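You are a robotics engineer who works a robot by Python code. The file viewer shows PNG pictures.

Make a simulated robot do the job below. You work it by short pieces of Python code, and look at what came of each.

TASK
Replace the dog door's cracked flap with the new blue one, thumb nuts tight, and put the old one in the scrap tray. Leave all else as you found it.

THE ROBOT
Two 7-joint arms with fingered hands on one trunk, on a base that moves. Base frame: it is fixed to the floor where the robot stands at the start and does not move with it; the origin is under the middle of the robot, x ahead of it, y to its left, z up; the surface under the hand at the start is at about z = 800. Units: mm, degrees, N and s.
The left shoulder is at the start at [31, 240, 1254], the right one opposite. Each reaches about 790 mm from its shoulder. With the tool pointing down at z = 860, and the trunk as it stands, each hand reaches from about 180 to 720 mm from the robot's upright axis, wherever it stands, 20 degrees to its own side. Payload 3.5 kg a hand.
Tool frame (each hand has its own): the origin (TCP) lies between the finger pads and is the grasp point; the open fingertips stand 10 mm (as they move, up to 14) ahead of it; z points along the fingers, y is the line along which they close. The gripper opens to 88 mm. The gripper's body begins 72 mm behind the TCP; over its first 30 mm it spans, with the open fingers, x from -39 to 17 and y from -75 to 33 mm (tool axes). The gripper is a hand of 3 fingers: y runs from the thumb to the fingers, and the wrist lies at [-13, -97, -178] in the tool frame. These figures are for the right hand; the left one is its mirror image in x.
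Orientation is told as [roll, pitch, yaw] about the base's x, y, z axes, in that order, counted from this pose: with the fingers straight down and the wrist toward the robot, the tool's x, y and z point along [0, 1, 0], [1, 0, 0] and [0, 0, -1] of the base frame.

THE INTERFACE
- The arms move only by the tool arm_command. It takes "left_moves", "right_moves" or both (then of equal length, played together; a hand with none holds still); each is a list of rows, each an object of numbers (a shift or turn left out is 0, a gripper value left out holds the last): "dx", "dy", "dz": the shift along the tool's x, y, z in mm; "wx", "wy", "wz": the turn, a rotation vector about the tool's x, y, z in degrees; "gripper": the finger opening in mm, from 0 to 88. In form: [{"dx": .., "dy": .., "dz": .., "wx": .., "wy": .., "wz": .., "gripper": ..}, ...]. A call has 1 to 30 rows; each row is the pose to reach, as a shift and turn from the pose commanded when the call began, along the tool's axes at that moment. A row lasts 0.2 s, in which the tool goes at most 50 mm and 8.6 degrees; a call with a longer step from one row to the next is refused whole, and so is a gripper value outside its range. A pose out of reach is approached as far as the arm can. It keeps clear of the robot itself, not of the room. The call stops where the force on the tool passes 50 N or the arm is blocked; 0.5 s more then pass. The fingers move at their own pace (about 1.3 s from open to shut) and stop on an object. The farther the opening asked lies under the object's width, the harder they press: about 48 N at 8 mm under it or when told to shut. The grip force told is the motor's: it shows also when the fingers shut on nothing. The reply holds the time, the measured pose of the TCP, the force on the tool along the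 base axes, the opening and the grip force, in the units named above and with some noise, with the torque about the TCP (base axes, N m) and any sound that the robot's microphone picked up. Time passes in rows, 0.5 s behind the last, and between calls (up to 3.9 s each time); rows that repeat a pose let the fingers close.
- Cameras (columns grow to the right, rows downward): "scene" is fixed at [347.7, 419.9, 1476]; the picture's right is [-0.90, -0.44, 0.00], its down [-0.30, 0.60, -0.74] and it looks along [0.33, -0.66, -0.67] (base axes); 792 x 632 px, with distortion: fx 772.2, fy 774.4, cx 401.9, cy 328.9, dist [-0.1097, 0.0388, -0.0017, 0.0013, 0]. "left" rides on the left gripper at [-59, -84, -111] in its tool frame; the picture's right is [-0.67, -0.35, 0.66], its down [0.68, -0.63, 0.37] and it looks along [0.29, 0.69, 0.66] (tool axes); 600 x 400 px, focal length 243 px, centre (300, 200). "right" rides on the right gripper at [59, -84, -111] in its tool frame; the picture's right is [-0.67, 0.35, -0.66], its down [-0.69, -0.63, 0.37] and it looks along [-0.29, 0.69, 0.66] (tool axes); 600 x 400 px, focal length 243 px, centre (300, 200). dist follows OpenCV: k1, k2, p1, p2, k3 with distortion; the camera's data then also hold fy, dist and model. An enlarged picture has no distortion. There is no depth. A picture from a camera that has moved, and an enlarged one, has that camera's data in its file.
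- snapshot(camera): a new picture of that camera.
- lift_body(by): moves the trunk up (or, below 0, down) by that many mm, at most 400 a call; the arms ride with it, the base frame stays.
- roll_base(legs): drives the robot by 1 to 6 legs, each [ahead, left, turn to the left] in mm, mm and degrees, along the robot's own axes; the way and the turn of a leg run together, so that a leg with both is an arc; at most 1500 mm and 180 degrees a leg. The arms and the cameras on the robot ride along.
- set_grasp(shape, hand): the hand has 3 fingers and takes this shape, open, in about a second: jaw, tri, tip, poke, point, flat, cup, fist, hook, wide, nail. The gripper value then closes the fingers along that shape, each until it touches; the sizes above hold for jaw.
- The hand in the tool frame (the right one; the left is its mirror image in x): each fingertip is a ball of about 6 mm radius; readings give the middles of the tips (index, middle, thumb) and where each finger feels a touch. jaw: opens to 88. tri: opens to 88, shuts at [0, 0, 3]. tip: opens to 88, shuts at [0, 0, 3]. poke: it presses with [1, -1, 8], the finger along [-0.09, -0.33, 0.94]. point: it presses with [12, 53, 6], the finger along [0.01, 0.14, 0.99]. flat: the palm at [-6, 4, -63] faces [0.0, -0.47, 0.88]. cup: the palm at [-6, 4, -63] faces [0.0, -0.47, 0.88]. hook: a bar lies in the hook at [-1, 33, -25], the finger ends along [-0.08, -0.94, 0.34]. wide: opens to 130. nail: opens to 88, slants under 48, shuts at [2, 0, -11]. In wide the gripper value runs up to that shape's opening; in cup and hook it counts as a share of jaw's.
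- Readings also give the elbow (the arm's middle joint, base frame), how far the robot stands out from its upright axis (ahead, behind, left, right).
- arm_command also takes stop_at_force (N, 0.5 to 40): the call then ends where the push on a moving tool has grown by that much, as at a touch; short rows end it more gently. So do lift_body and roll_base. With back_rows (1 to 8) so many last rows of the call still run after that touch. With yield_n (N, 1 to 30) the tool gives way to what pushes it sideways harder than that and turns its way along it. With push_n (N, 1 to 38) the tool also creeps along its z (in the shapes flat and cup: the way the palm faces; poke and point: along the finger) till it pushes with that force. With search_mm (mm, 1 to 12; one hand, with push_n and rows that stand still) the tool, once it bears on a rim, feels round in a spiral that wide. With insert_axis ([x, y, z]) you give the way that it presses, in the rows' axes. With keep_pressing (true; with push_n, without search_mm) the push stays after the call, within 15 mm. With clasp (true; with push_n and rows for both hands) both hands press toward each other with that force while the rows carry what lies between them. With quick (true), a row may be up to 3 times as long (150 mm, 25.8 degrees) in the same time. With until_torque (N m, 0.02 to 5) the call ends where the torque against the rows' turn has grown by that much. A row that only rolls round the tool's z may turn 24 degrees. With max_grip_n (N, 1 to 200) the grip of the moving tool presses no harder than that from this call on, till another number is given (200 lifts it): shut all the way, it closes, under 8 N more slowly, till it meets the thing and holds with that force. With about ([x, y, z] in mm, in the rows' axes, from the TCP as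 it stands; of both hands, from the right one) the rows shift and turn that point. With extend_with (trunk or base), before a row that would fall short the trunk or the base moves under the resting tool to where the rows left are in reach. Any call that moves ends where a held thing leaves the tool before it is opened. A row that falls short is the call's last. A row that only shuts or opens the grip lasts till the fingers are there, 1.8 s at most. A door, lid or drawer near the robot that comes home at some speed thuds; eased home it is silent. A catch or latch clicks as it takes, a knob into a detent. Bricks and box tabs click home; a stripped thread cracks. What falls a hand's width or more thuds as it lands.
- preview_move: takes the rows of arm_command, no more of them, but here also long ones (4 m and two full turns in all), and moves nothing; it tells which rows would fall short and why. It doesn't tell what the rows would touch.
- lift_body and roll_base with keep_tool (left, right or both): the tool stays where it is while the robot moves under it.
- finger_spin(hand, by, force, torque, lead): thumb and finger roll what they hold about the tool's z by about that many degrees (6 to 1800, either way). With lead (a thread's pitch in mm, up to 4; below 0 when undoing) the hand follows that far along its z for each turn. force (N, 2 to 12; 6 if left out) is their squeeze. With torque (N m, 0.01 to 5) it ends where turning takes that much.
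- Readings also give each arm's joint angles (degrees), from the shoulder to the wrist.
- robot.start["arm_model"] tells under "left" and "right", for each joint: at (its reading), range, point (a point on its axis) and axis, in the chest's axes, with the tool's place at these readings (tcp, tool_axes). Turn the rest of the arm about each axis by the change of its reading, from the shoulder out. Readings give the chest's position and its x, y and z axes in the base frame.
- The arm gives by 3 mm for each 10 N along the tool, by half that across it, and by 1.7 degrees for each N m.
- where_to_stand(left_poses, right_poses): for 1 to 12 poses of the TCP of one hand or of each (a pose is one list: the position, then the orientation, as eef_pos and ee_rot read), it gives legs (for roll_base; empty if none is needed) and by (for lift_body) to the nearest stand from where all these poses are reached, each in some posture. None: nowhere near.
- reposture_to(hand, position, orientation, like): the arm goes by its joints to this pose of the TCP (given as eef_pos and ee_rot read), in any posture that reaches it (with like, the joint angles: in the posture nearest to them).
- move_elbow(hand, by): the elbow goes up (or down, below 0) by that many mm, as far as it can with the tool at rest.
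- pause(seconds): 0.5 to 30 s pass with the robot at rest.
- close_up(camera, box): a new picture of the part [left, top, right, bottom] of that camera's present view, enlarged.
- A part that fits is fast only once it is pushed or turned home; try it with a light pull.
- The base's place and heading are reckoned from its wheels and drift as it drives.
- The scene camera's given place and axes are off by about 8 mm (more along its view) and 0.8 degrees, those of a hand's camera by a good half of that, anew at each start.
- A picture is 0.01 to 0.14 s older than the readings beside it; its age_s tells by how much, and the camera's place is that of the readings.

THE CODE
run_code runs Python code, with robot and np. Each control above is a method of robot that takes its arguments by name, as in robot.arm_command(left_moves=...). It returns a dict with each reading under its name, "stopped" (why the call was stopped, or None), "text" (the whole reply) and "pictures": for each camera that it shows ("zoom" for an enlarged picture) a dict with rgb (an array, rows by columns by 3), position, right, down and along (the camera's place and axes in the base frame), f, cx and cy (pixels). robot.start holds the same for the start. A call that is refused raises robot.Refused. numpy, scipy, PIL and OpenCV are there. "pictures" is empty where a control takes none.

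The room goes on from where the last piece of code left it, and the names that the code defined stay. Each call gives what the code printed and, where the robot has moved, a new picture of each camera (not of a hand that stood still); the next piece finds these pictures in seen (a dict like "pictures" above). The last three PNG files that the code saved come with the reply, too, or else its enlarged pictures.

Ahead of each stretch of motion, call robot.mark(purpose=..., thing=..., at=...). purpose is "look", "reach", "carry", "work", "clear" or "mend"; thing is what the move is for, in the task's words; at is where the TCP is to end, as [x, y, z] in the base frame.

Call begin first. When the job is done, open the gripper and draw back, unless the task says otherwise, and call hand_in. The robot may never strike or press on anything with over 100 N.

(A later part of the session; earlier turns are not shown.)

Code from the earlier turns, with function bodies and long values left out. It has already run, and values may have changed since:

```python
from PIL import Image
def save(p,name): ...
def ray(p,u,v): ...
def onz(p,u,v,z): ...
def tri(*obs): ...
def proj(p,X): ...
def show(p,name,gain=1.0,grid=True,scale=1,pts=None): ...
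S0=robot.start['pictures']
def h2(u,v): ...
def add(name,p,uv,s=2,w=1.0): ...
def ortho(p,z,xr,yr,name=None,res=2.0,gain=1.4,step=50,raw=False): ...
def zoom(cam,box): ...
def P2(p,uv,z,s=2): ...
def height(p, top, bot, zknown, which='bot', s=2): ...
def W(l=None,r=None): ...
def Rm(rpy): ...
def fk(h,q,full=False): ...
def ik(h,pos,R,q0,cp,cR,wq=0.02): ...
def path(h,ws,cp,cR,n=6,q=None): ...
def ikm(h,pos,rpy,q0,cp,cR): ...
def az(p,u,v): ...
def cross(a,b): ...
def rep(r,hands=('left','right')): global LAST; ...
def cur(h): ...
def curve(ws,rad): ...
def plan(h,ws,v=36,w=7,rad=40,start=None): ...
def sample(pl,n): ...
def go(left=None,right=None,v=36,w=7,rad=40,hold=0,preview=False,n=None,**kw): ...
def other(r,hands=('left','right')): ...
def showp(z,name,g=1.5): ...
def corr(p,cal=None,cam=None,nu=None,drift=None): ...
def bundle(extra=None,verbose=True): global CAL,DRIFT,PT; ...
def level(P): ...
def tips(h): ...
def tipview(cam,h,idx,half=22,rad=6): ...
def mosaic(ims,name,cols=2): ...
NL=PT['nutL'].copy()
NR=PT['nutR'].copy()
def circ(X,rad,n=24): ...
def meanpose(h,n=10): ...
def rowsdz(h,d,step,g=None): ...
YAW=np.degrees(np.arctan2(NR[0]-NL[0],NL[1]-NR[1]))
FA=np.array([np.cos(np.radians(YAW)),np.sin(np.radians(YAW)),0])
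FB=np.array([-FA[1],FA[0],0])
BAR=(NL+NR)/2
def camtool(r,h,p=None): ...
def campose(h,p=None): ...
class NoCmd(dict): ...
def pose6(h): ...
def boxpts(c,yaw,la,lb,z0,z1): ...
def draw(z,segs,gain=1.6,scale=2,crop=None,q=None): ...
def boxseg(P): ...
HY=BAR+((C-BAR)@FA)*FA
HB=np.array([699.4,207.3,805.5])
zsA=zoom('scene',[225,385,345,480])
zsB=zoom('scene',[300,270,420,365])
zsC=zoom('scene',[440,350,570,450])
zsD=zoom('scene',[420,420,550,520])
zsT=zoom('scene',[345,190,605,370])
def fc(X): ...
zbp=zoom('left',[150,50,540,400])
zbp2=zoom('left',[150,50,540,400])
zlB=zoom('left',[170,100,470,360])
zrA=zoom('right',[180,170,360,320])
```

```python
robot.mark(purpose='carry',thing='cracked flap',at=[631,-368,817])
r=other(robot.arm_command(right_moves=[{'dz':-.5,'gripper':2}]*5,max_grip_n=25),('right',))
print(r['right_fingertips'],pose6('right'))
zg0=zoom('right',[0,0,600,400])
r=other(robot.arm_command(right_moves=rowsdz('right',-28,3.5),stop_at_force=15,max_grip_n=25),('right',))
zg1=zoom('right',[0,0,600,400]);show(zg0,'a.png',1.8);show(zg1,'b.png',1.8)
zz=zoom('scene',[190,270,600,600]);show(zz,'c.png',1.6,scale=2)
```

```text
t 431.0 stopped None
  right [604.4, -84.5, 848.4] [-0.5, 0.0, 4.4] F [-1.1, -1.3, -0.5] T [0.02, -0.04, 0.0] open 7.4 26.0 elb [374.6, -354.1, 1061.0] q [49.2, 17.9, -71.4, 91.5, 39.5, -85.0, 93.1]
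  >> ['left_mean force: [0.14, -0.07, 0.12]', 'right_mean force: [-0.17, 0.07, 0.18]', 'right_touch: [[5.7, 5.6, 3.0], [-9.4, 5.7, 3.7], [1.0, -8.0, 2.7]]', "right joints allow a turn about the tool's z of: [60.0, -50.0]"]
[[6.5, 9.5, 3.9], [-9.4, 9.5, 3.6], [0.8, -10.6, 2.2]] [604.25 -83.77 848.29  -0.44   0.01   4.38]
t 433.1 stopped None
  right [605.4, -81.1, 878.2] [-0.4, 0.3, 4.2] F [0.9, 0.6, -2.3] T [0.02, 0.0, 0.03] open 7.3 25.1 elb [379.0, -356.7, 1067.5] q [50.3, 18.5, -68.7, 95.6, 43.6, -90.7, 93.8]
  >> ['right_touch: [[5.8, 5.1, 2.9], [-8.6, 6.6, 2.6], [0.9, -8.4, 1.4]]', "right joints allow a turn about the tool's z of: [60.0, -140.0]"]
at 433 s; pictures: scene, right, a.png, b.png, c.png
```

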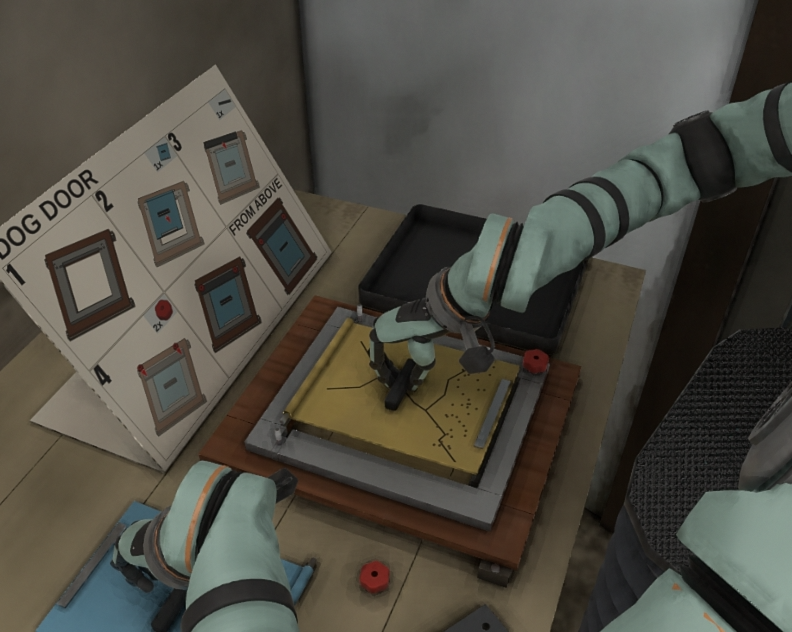

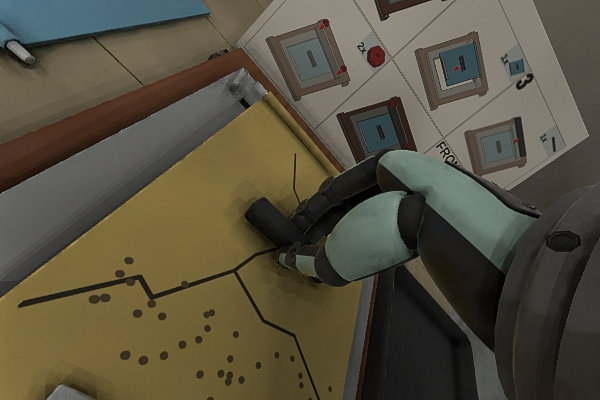

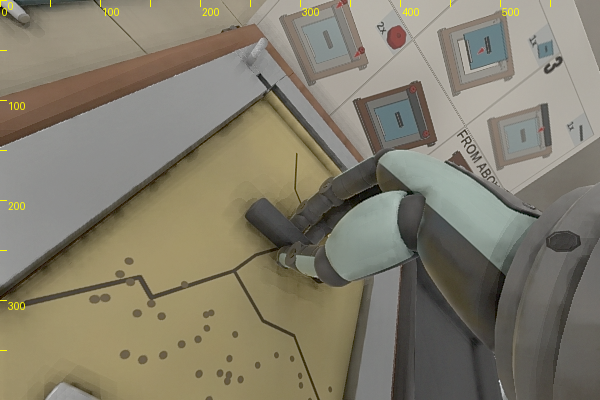

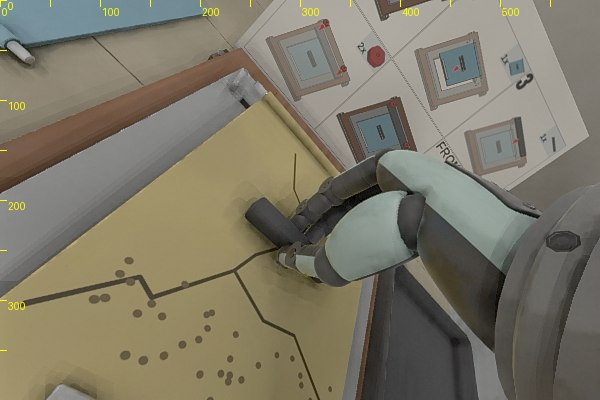

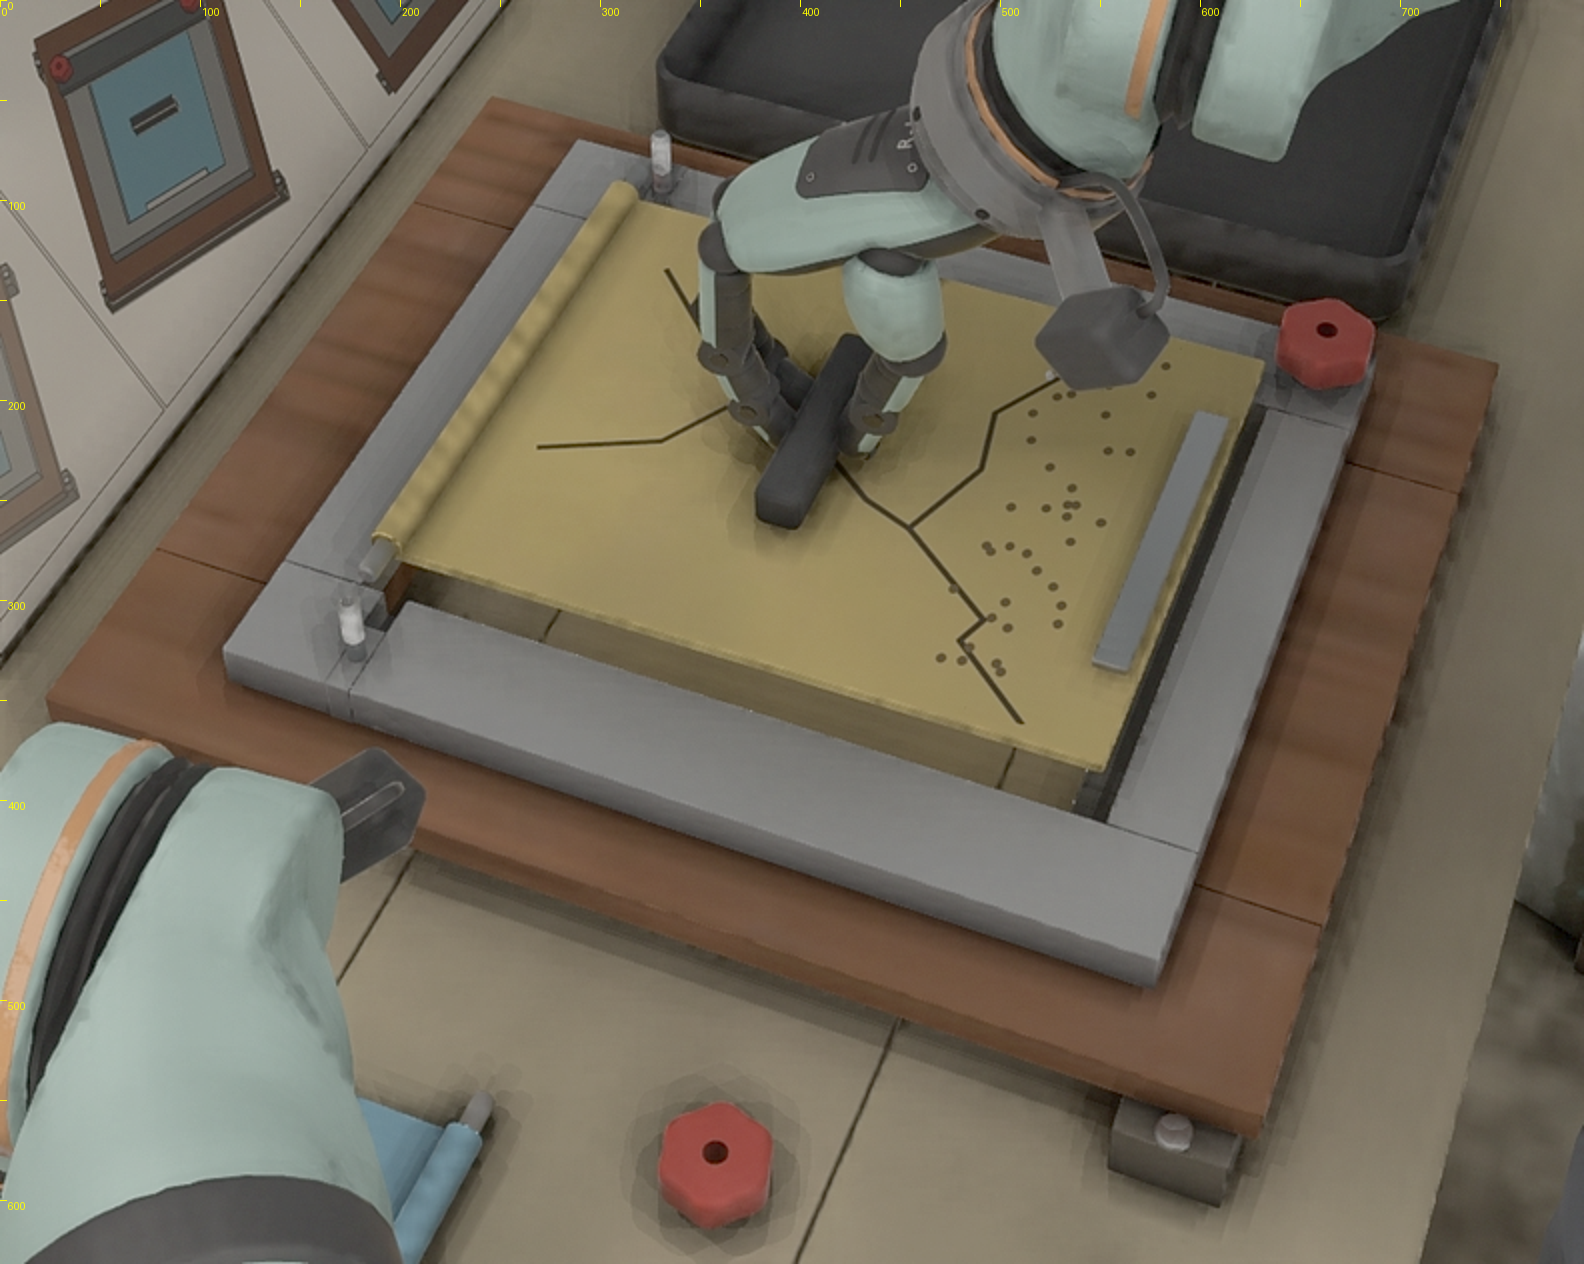

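```python
TR=BAR-93*FA-287.5*FB;print(TR)
p=pose6('right')
r=go(right=[[p[0],p[1],915,YAW],[TR[0],TR[1],915,YAW],[TR[0],TR[1],823,YAW]],left=[[HB[0],HB[1]-1,816.5,4.1]],rad=[18,30],v=28,max_grip_n=25)
r=other(robot.arm_command(right_moves=rowsdz('right',12,1.0),stop_at_force=3,max_grip_n=25),('right',))
zz=zoom('scene',[345,190,605,370]);show(zz,'a.png',1.8,scale=1)
zz=zoom('scene',[190,270,600,600]);show(zz,'b.png',1.6,scale=2);zsEmpty=zz
zlB=zoom('left',[240,170,420,320]);draw(zlB,boxseg(boxpts(HB,4.1,14,70,805.5,818.5)),gain=1.6).save('c.png');print(pose6('left'))
```

```text
[ 630.75 -368.52  874.05]
t 437.0 stopped None
  left [697.8, 205.9, 816.3] [-0.2, 0.1, 4.2] F [-0.1, 0.4, -1.0] T [0.02, -0.02, 0.02] open 31.5 0.0 elb [387.8, 392.2, 1066.2] q [16.1, 51.4, -34.9, 97.5, 36.5, -67.8, 79.5]
  right [631.1, -369.3, 819.6] [0.4, 0.0, 4.3] F [0.2, 0.0, -2.5] T [-0.05, -0.01, 0.01] open 7.4 25.2 elb [289.1, -498.4, 1101.6] q [39.8, 49.5, -60.0, 85.8, 49.4, -46.1, 51.3]
  >> ['right_touch: [[7.4, 5.7, 2.7], [-9.6, 6.7, 3.4], [0.4, -8.2, 2.4]]', "left joints allow a turn about the tool's z of: [40.0, -130.0]", "right joints allow a turn about the tool's z of: [130.0, -20.0]"]
t 438.6 stopped stopped in row 6 (right hand): the force on the tool changed by as much as was asked; the commanded pose now lies on the row's line, as far along as the tool got
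  right [631.3, -368.8, 817.5] [0.3, 0.0, 4.3] F [-0.8, 0.2, -1.1] T [-0.03, -0.02, 0.01] open 7.4 25.7 elb [289.1, -498.4, 1101.6] q [39.7, 49.4, -60.0, 85.3, 49.3, -45.6, 50.9]
  >> ['right_touch: [[6.0, 6.1, 2.7], [-9.3, 6.7, 3.0], [-0.4, -8.0, 2.3]]', "right joints allow a turn about the tool's z of: [130.0, -20.0]", "stopped in row 6 (right hand): the force on the tool changed by as much as was asked; the commanded pose now lies on the row's line, as far along as the tool got"]
[698.22 206.04 816.71  -0.19   0.06   4.13]
at 439 s; pictures: scene, right, left, a.png, b.png, c.png
```

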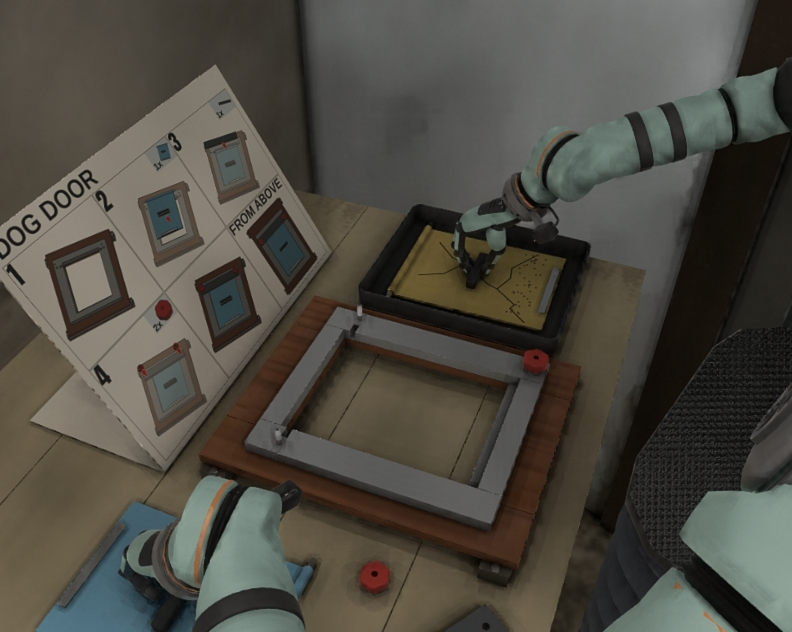

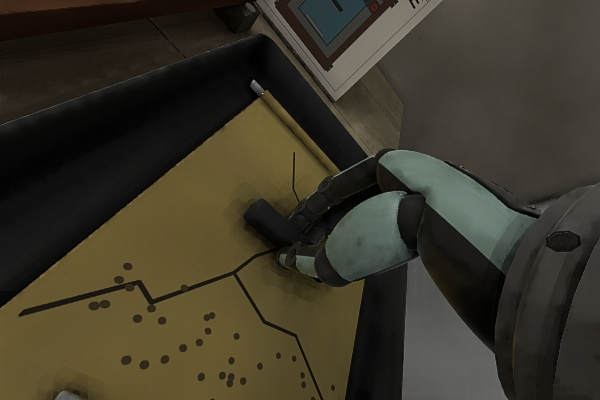

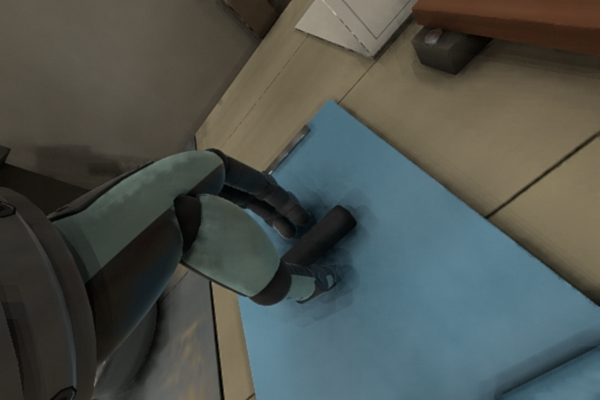

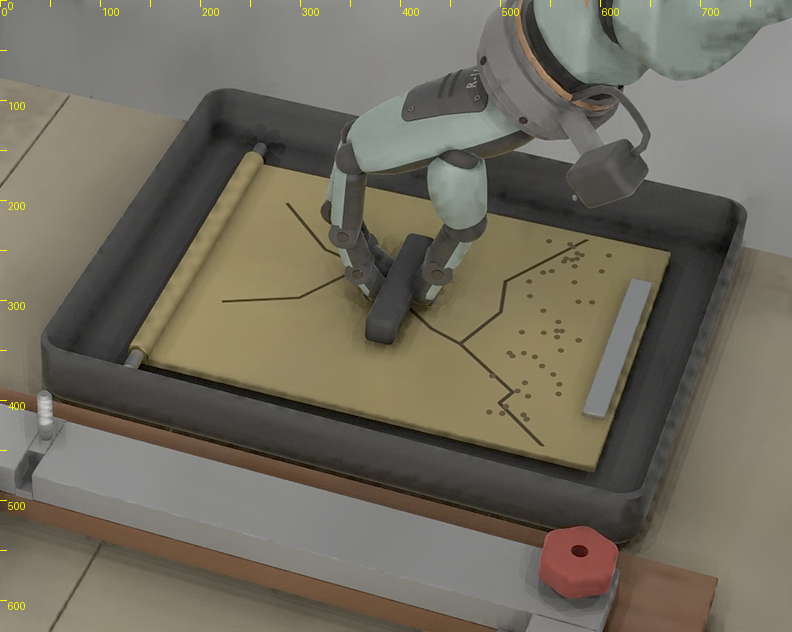

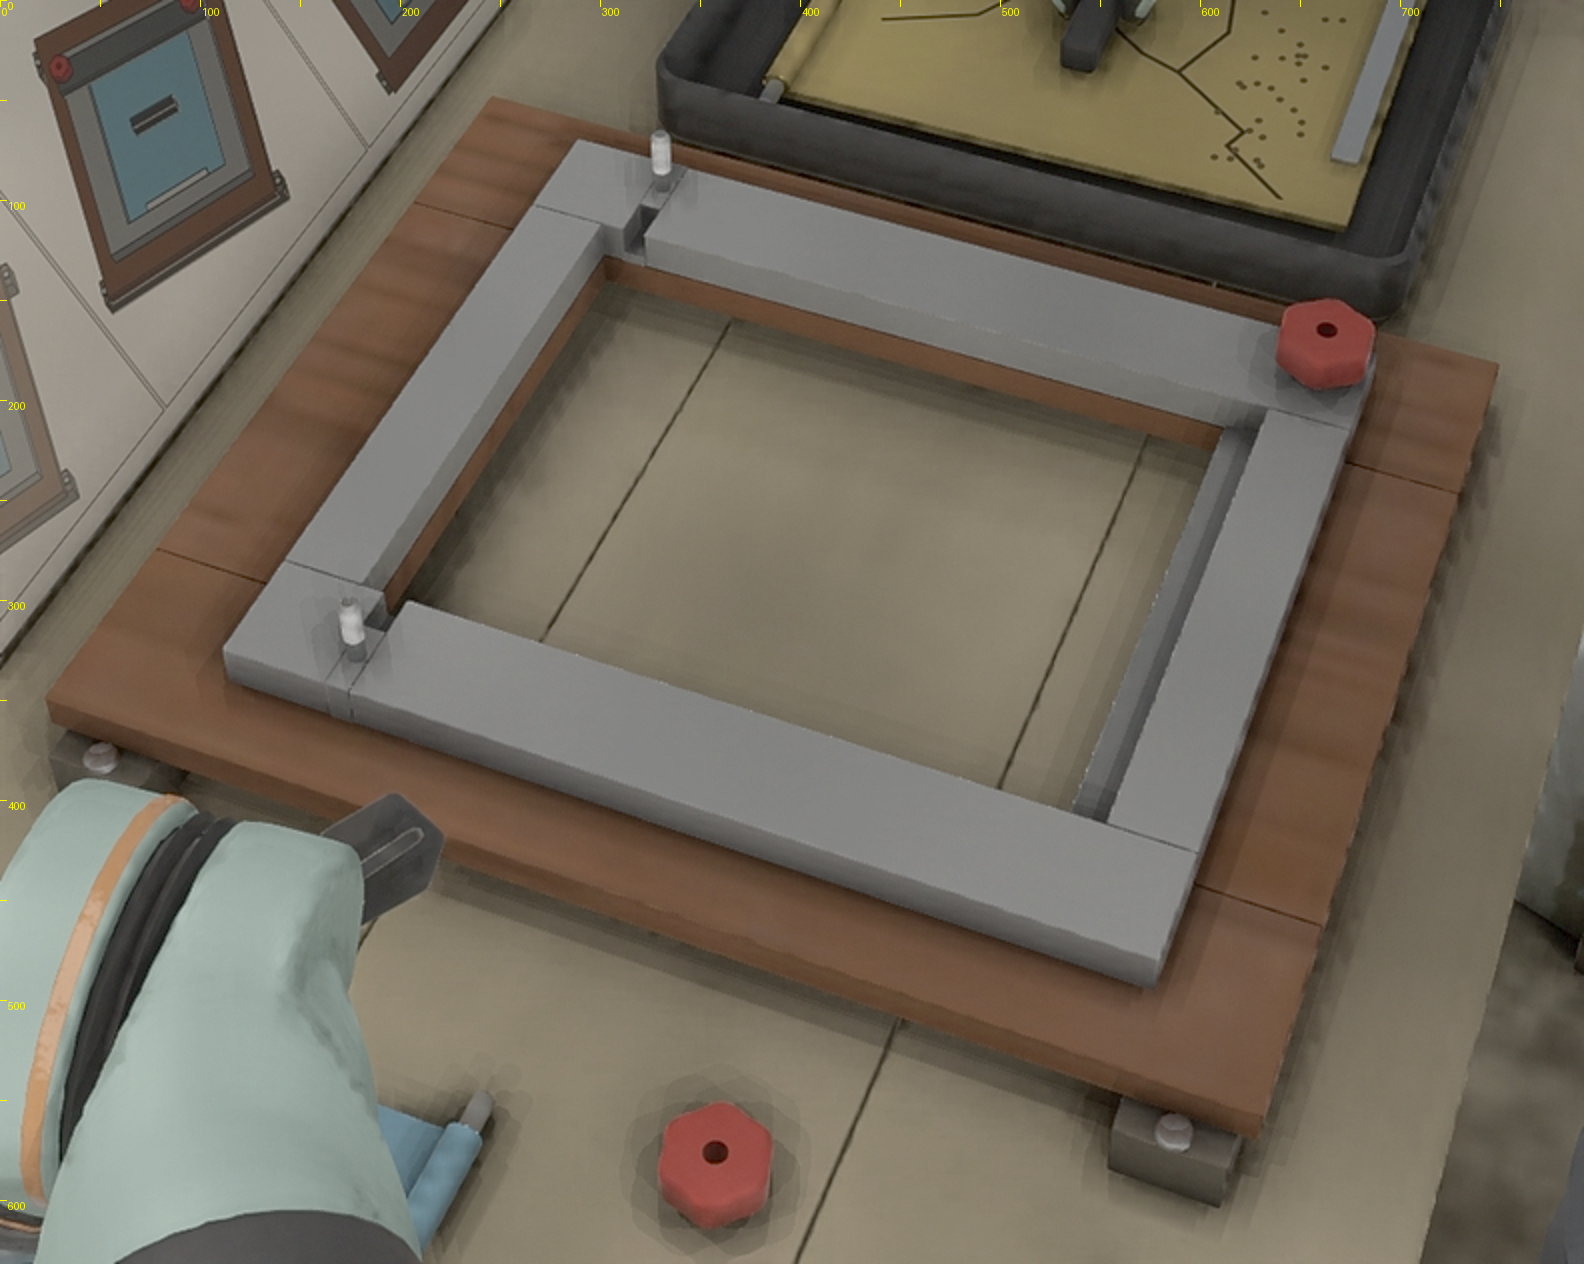

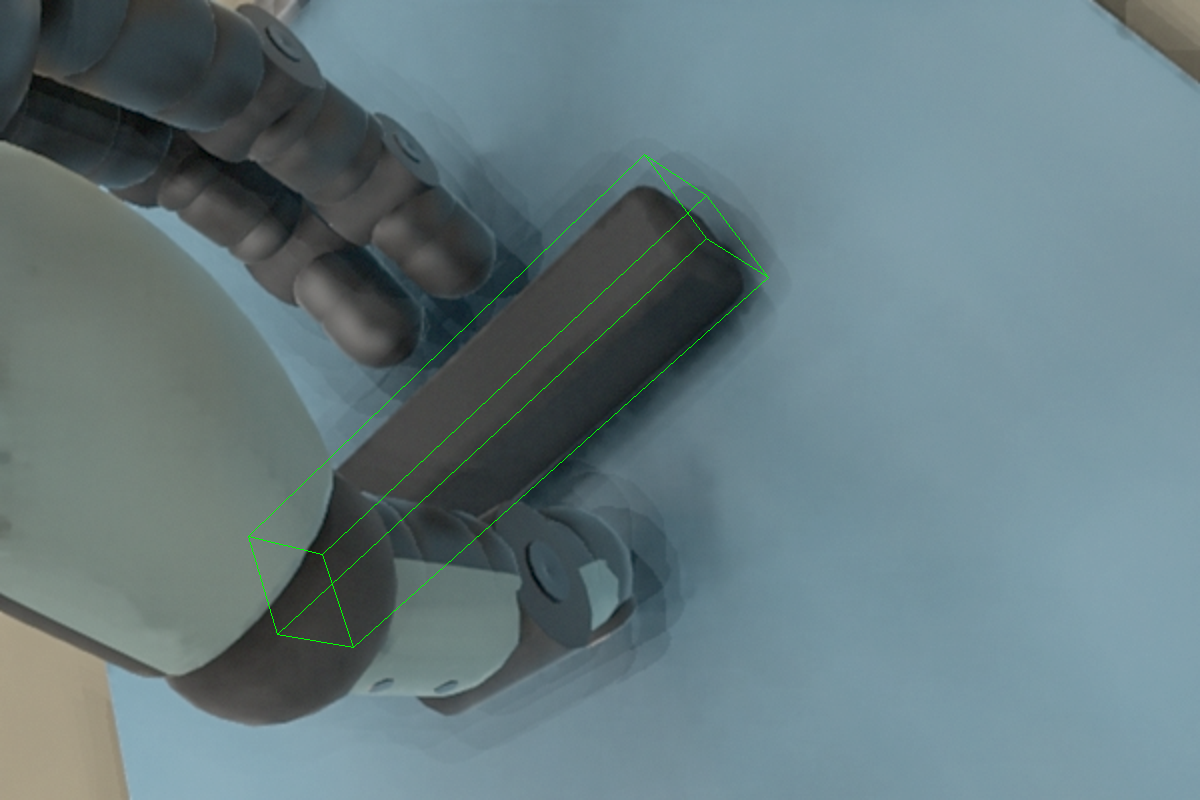

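```python
robot.mark(purpose='clear',thing='cracked flap',at=[672,-305,890])
r=other(robot.arm_command(right_moves=[{'gripper':34}]),())
p=pose6('right')
r=go(right=[[p[0],p[1],865,YAW,40],[672,-305,890,52,46]],rad=22,v=25)
robot.mark(purpose='reach',thing='new blue flap',at=[699.4,207,814.5])
r=other(robot.arm_command(left_moves=[{'dz':.7*k,'dy':min(.3*k,.8)} for k in range(1,9)],stop_at_force=2,max_grip_n=25),('left',))
r=other(robot.arm_command(left_moves=[{'dz':-.6,'gripper':2}]*5,max_grip_n=25),('left',))
BG=pose6('left');print(BG,r['left_fingertips'])
zbg=zoom('left',[0,0,600,400]);show(zbg,'a.png',1.5,scale=2)
zrv=zoom('right',[0,0,600,400]);show(zrv,'b.png',1.8,scale=2)
YB=YAW-180
def pv(ws,h='left'):
    pl=plan(h,ws,60,14,40);rows,_=sample(pl,int(pl[2][-1]+3));print(robot.preview_move(**{h+'_moves':rows})['text'])
pv([[BG[0],BG[1],905,4],[625,80,912,-85],[HY[0],HY[1],905,YB],[HY[0],HY[1],847,YB]])
```

```text
t 440.0 stopped None
  >> ['left_mean force: [0.05, 0.15, 0.25]', 'right_mean force: [0.17, -0.08, 0.07]', "right joints allow a turn about the tool's z of: [130.0, -20.0]"]
t 442.6 stopped None
  right [672.7, -305.3, 889.9] [-0.1, -0.1, 52.2] F [0.0, -0.3, -0.6] T [0.0, 0.01, 0.04] open 45.8 0.0 elb [357.0, -472.9, 1144.5] q [55.5, 44.6, -62.3, 71.5, 108.5, -53.3, -26.6]
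  >> ["right joints allow a turn about the tool's z of: [170.0, -50.0]"]
t 444.6 stopped stopped in row 8 (left hand): the force on the tool changed by as much as was asked; the commanded pose now lies on the row's line, as far along as the tool got
  left [700.2, 206.5, 814.6] [-0.2, 0.0, 4.2] F [-0.3, 0.1, 0.6] T [0.0, -0.01, 0.0] open 31.6 0.0 elb [386.3, 388.5, 1063.0] q [16.1, 51.0, -35.0, 96.8, 36.1, -67.1, 79.2]
  >> ['left_touch: [[-9.7, 23.8, 9.5], -, -]', "left joints allow a turn about the tool's z of: [40.0, -130.0]", "stopped in row 8 (left hand): the force on the tool changed by as much as was asked; the commanded pose now lies on the row's line, as far along as the tool got"]
t 446.1 stopped None
  left [699.9, 206.2, 814.7] [-0.2, 0.0, 4.2] F [-1.3, 0.0, -0.3] T [0.0, -0.07, 0.0] open 9.3 24.7 elb [386.3, 388.5, 1063.0] q [16.1, 51.0, -35.0, 96.9, 36.1, -67.3, 79.3]
  >> ['left_mean force: [0.2, 0.01, 0.09]', 'left_touch: [[-5.0, 6.5, 2.3], [10.5, 6.1, 3.9], [0.3, -8.1, 1.7]]', 'right_mean force: [-0.05, -0.1, 0.09]', "left joints allow a turn about the tool's z of: [40.0, -130.0]"]
[700.01 205.81 814.49  -0.24   0.03   4.2 ] [[-4.3, 9.1, 3.3], [10.5, 9.9, 2.5], [-0.4, -11.1, 1.8]]
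every row is in reach
left fingertips at the last pose, as now bent (base frame): [[594.0, -77.0, 845.0], [594.0, -92.0, 845.0], [614.0, -80.0, 846.0]]
at 446 s; pictures: scene, right, left, a.png, b.png
```

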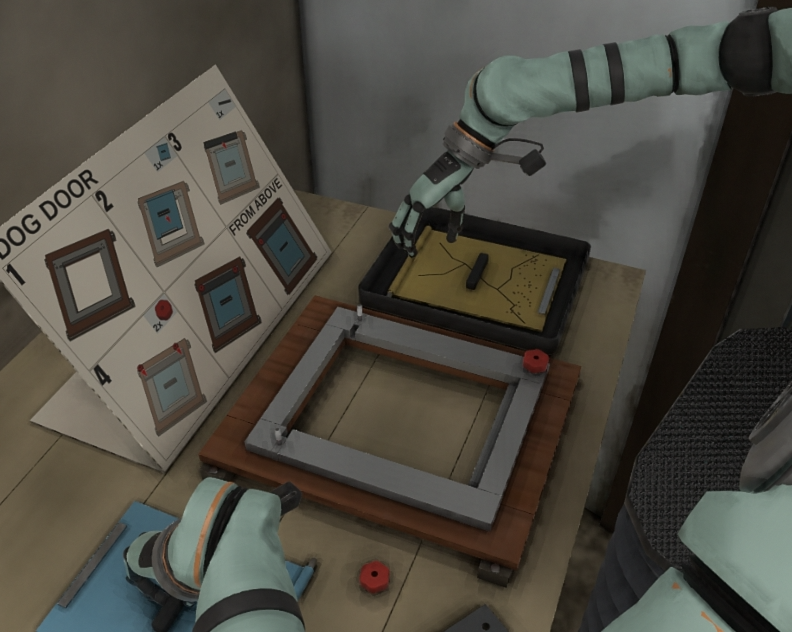

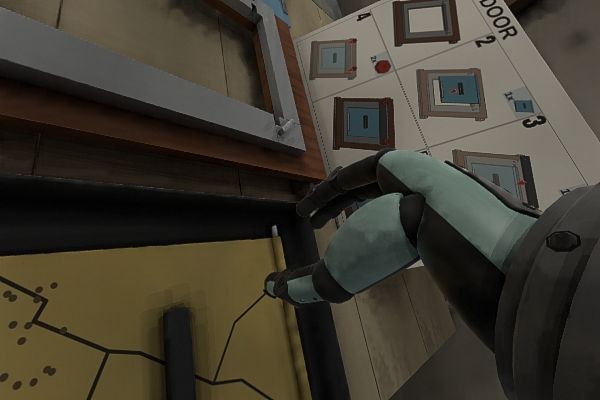

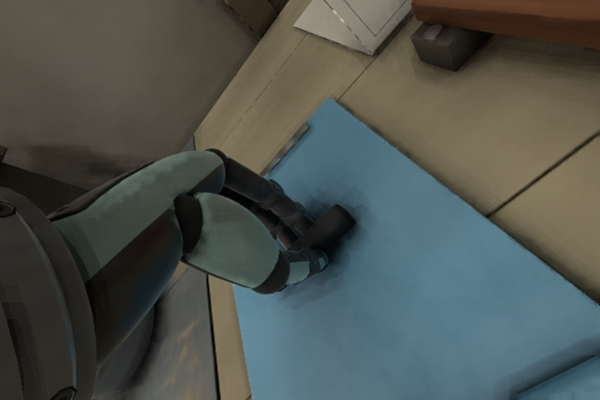

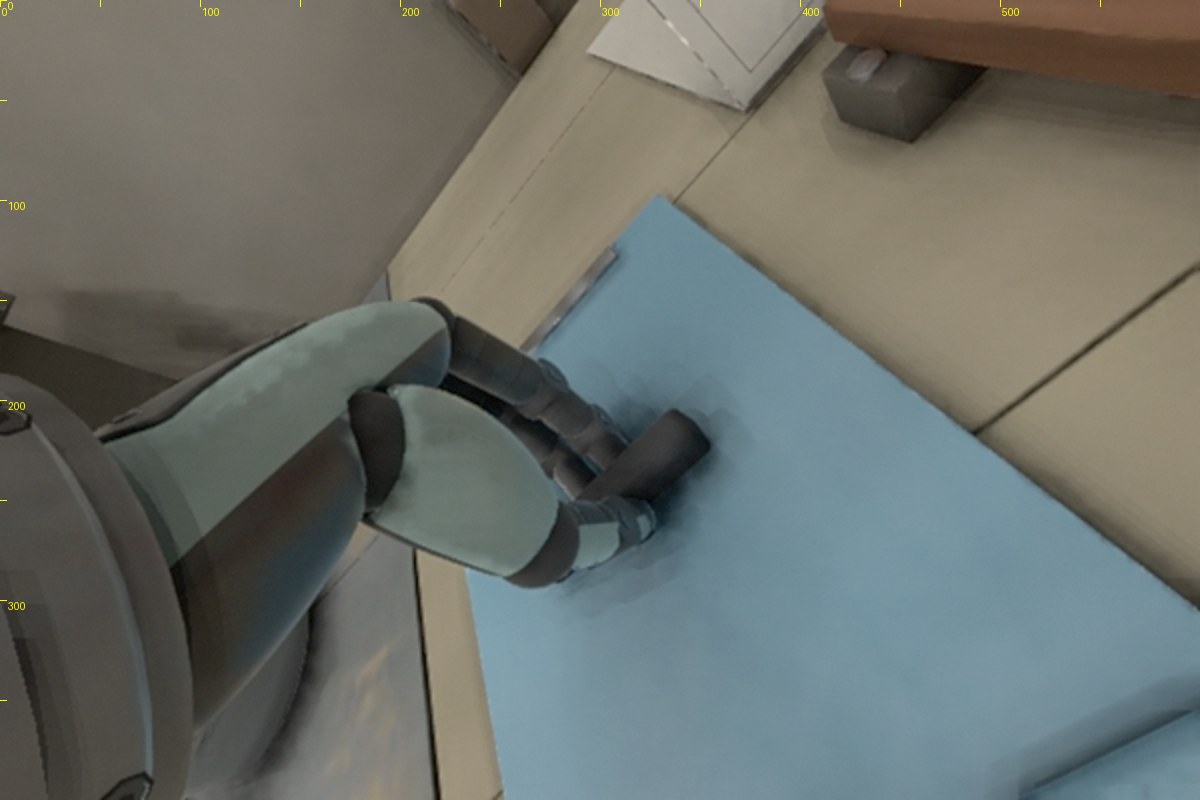

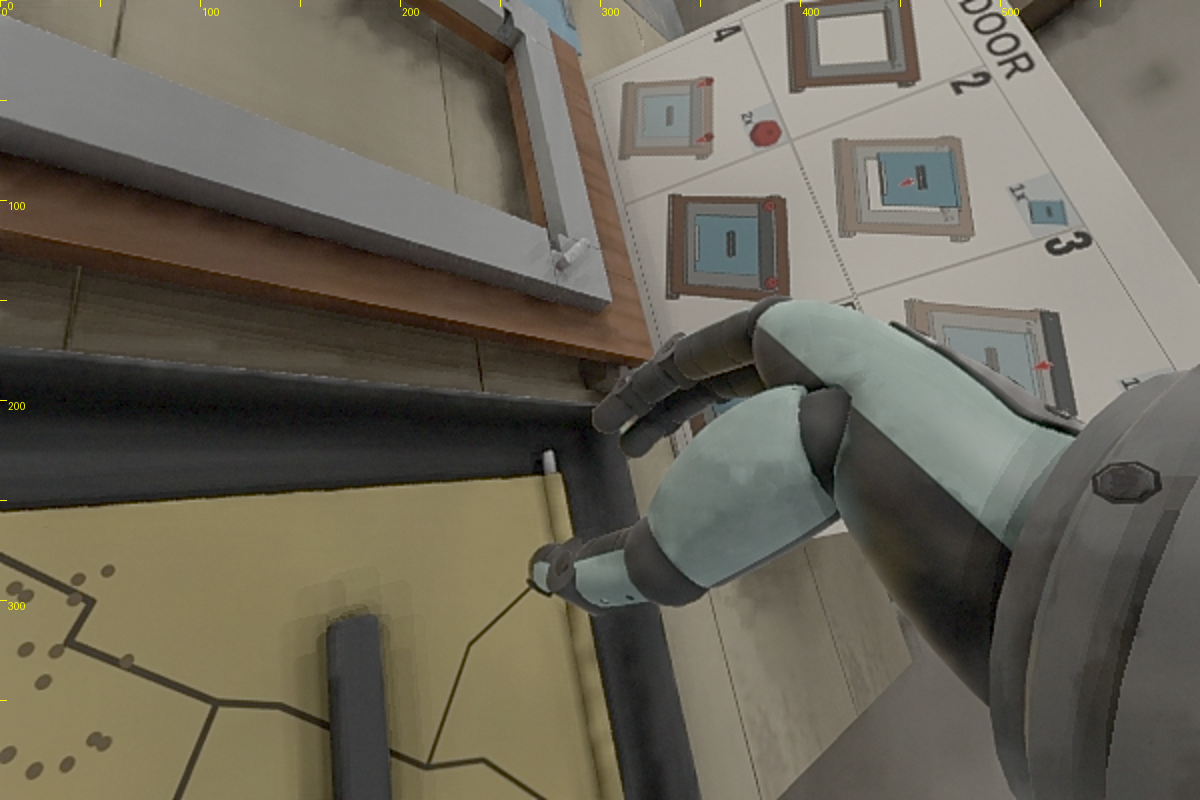

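```python
robot.mark(purpose='carry',thing='new blue flap',at=[604.8,-82.1,848])
r=go(left=[[BG[0],BG[1],860,4.2],[685,185,900,-8],[625,70,912,-88],[HY[0],HY[1]+10,905,YB+6],[HY[0],HY[1],893,YB]],rad=[20,50,60,20],v=28,w=8.0,max_grip_n=25,hold=1)
print(pose6('left'),r['chest position'],r['left_fingertips'])
zz=zoom('scene',[190,270,600,600]);show(zz,'a.png',1.6,scale=2)
zrv=zoom('right',[0,0,330,220]);show(zrv,'b.png',1.8,scale=2)
zlv=zoom('left',[0,0,600,400]);show(zlv,'c.png',1.5,scale=2)
```

```text
t 452.5 stopped None
  left [603.0, -79.2, 893.1] [0.2, 0.1, -175.7] F [-0.4, 0.8, -2.5] T [0.02, 0.03, -0.03] open 7.5 24.6 elb [536.6, 145.7, 1133.7] q [64.9, 18.4, -64.4, 56.4, 138.7, -119.4, -75.8]
  >> ['left_touch: [[-5.2, 5.9, 3.2], [8.2, 6.2, 2.6], [-0.2, -8.0, 2.6]]', "left joints allow a turn about the tool's z of: [140.0, -210.0]"]
[ 602.96  -78.76  893.68    0.15    0.08 -175.76] [162.1, -31.0, 1254.5] [[-4.3, 9.1, 3.3], [8.7, 8.3, 2.6], [-0.4, -11.1, 1.8]]
at 452 s; pictures: scene, left, a.png, b.png, c.png
```

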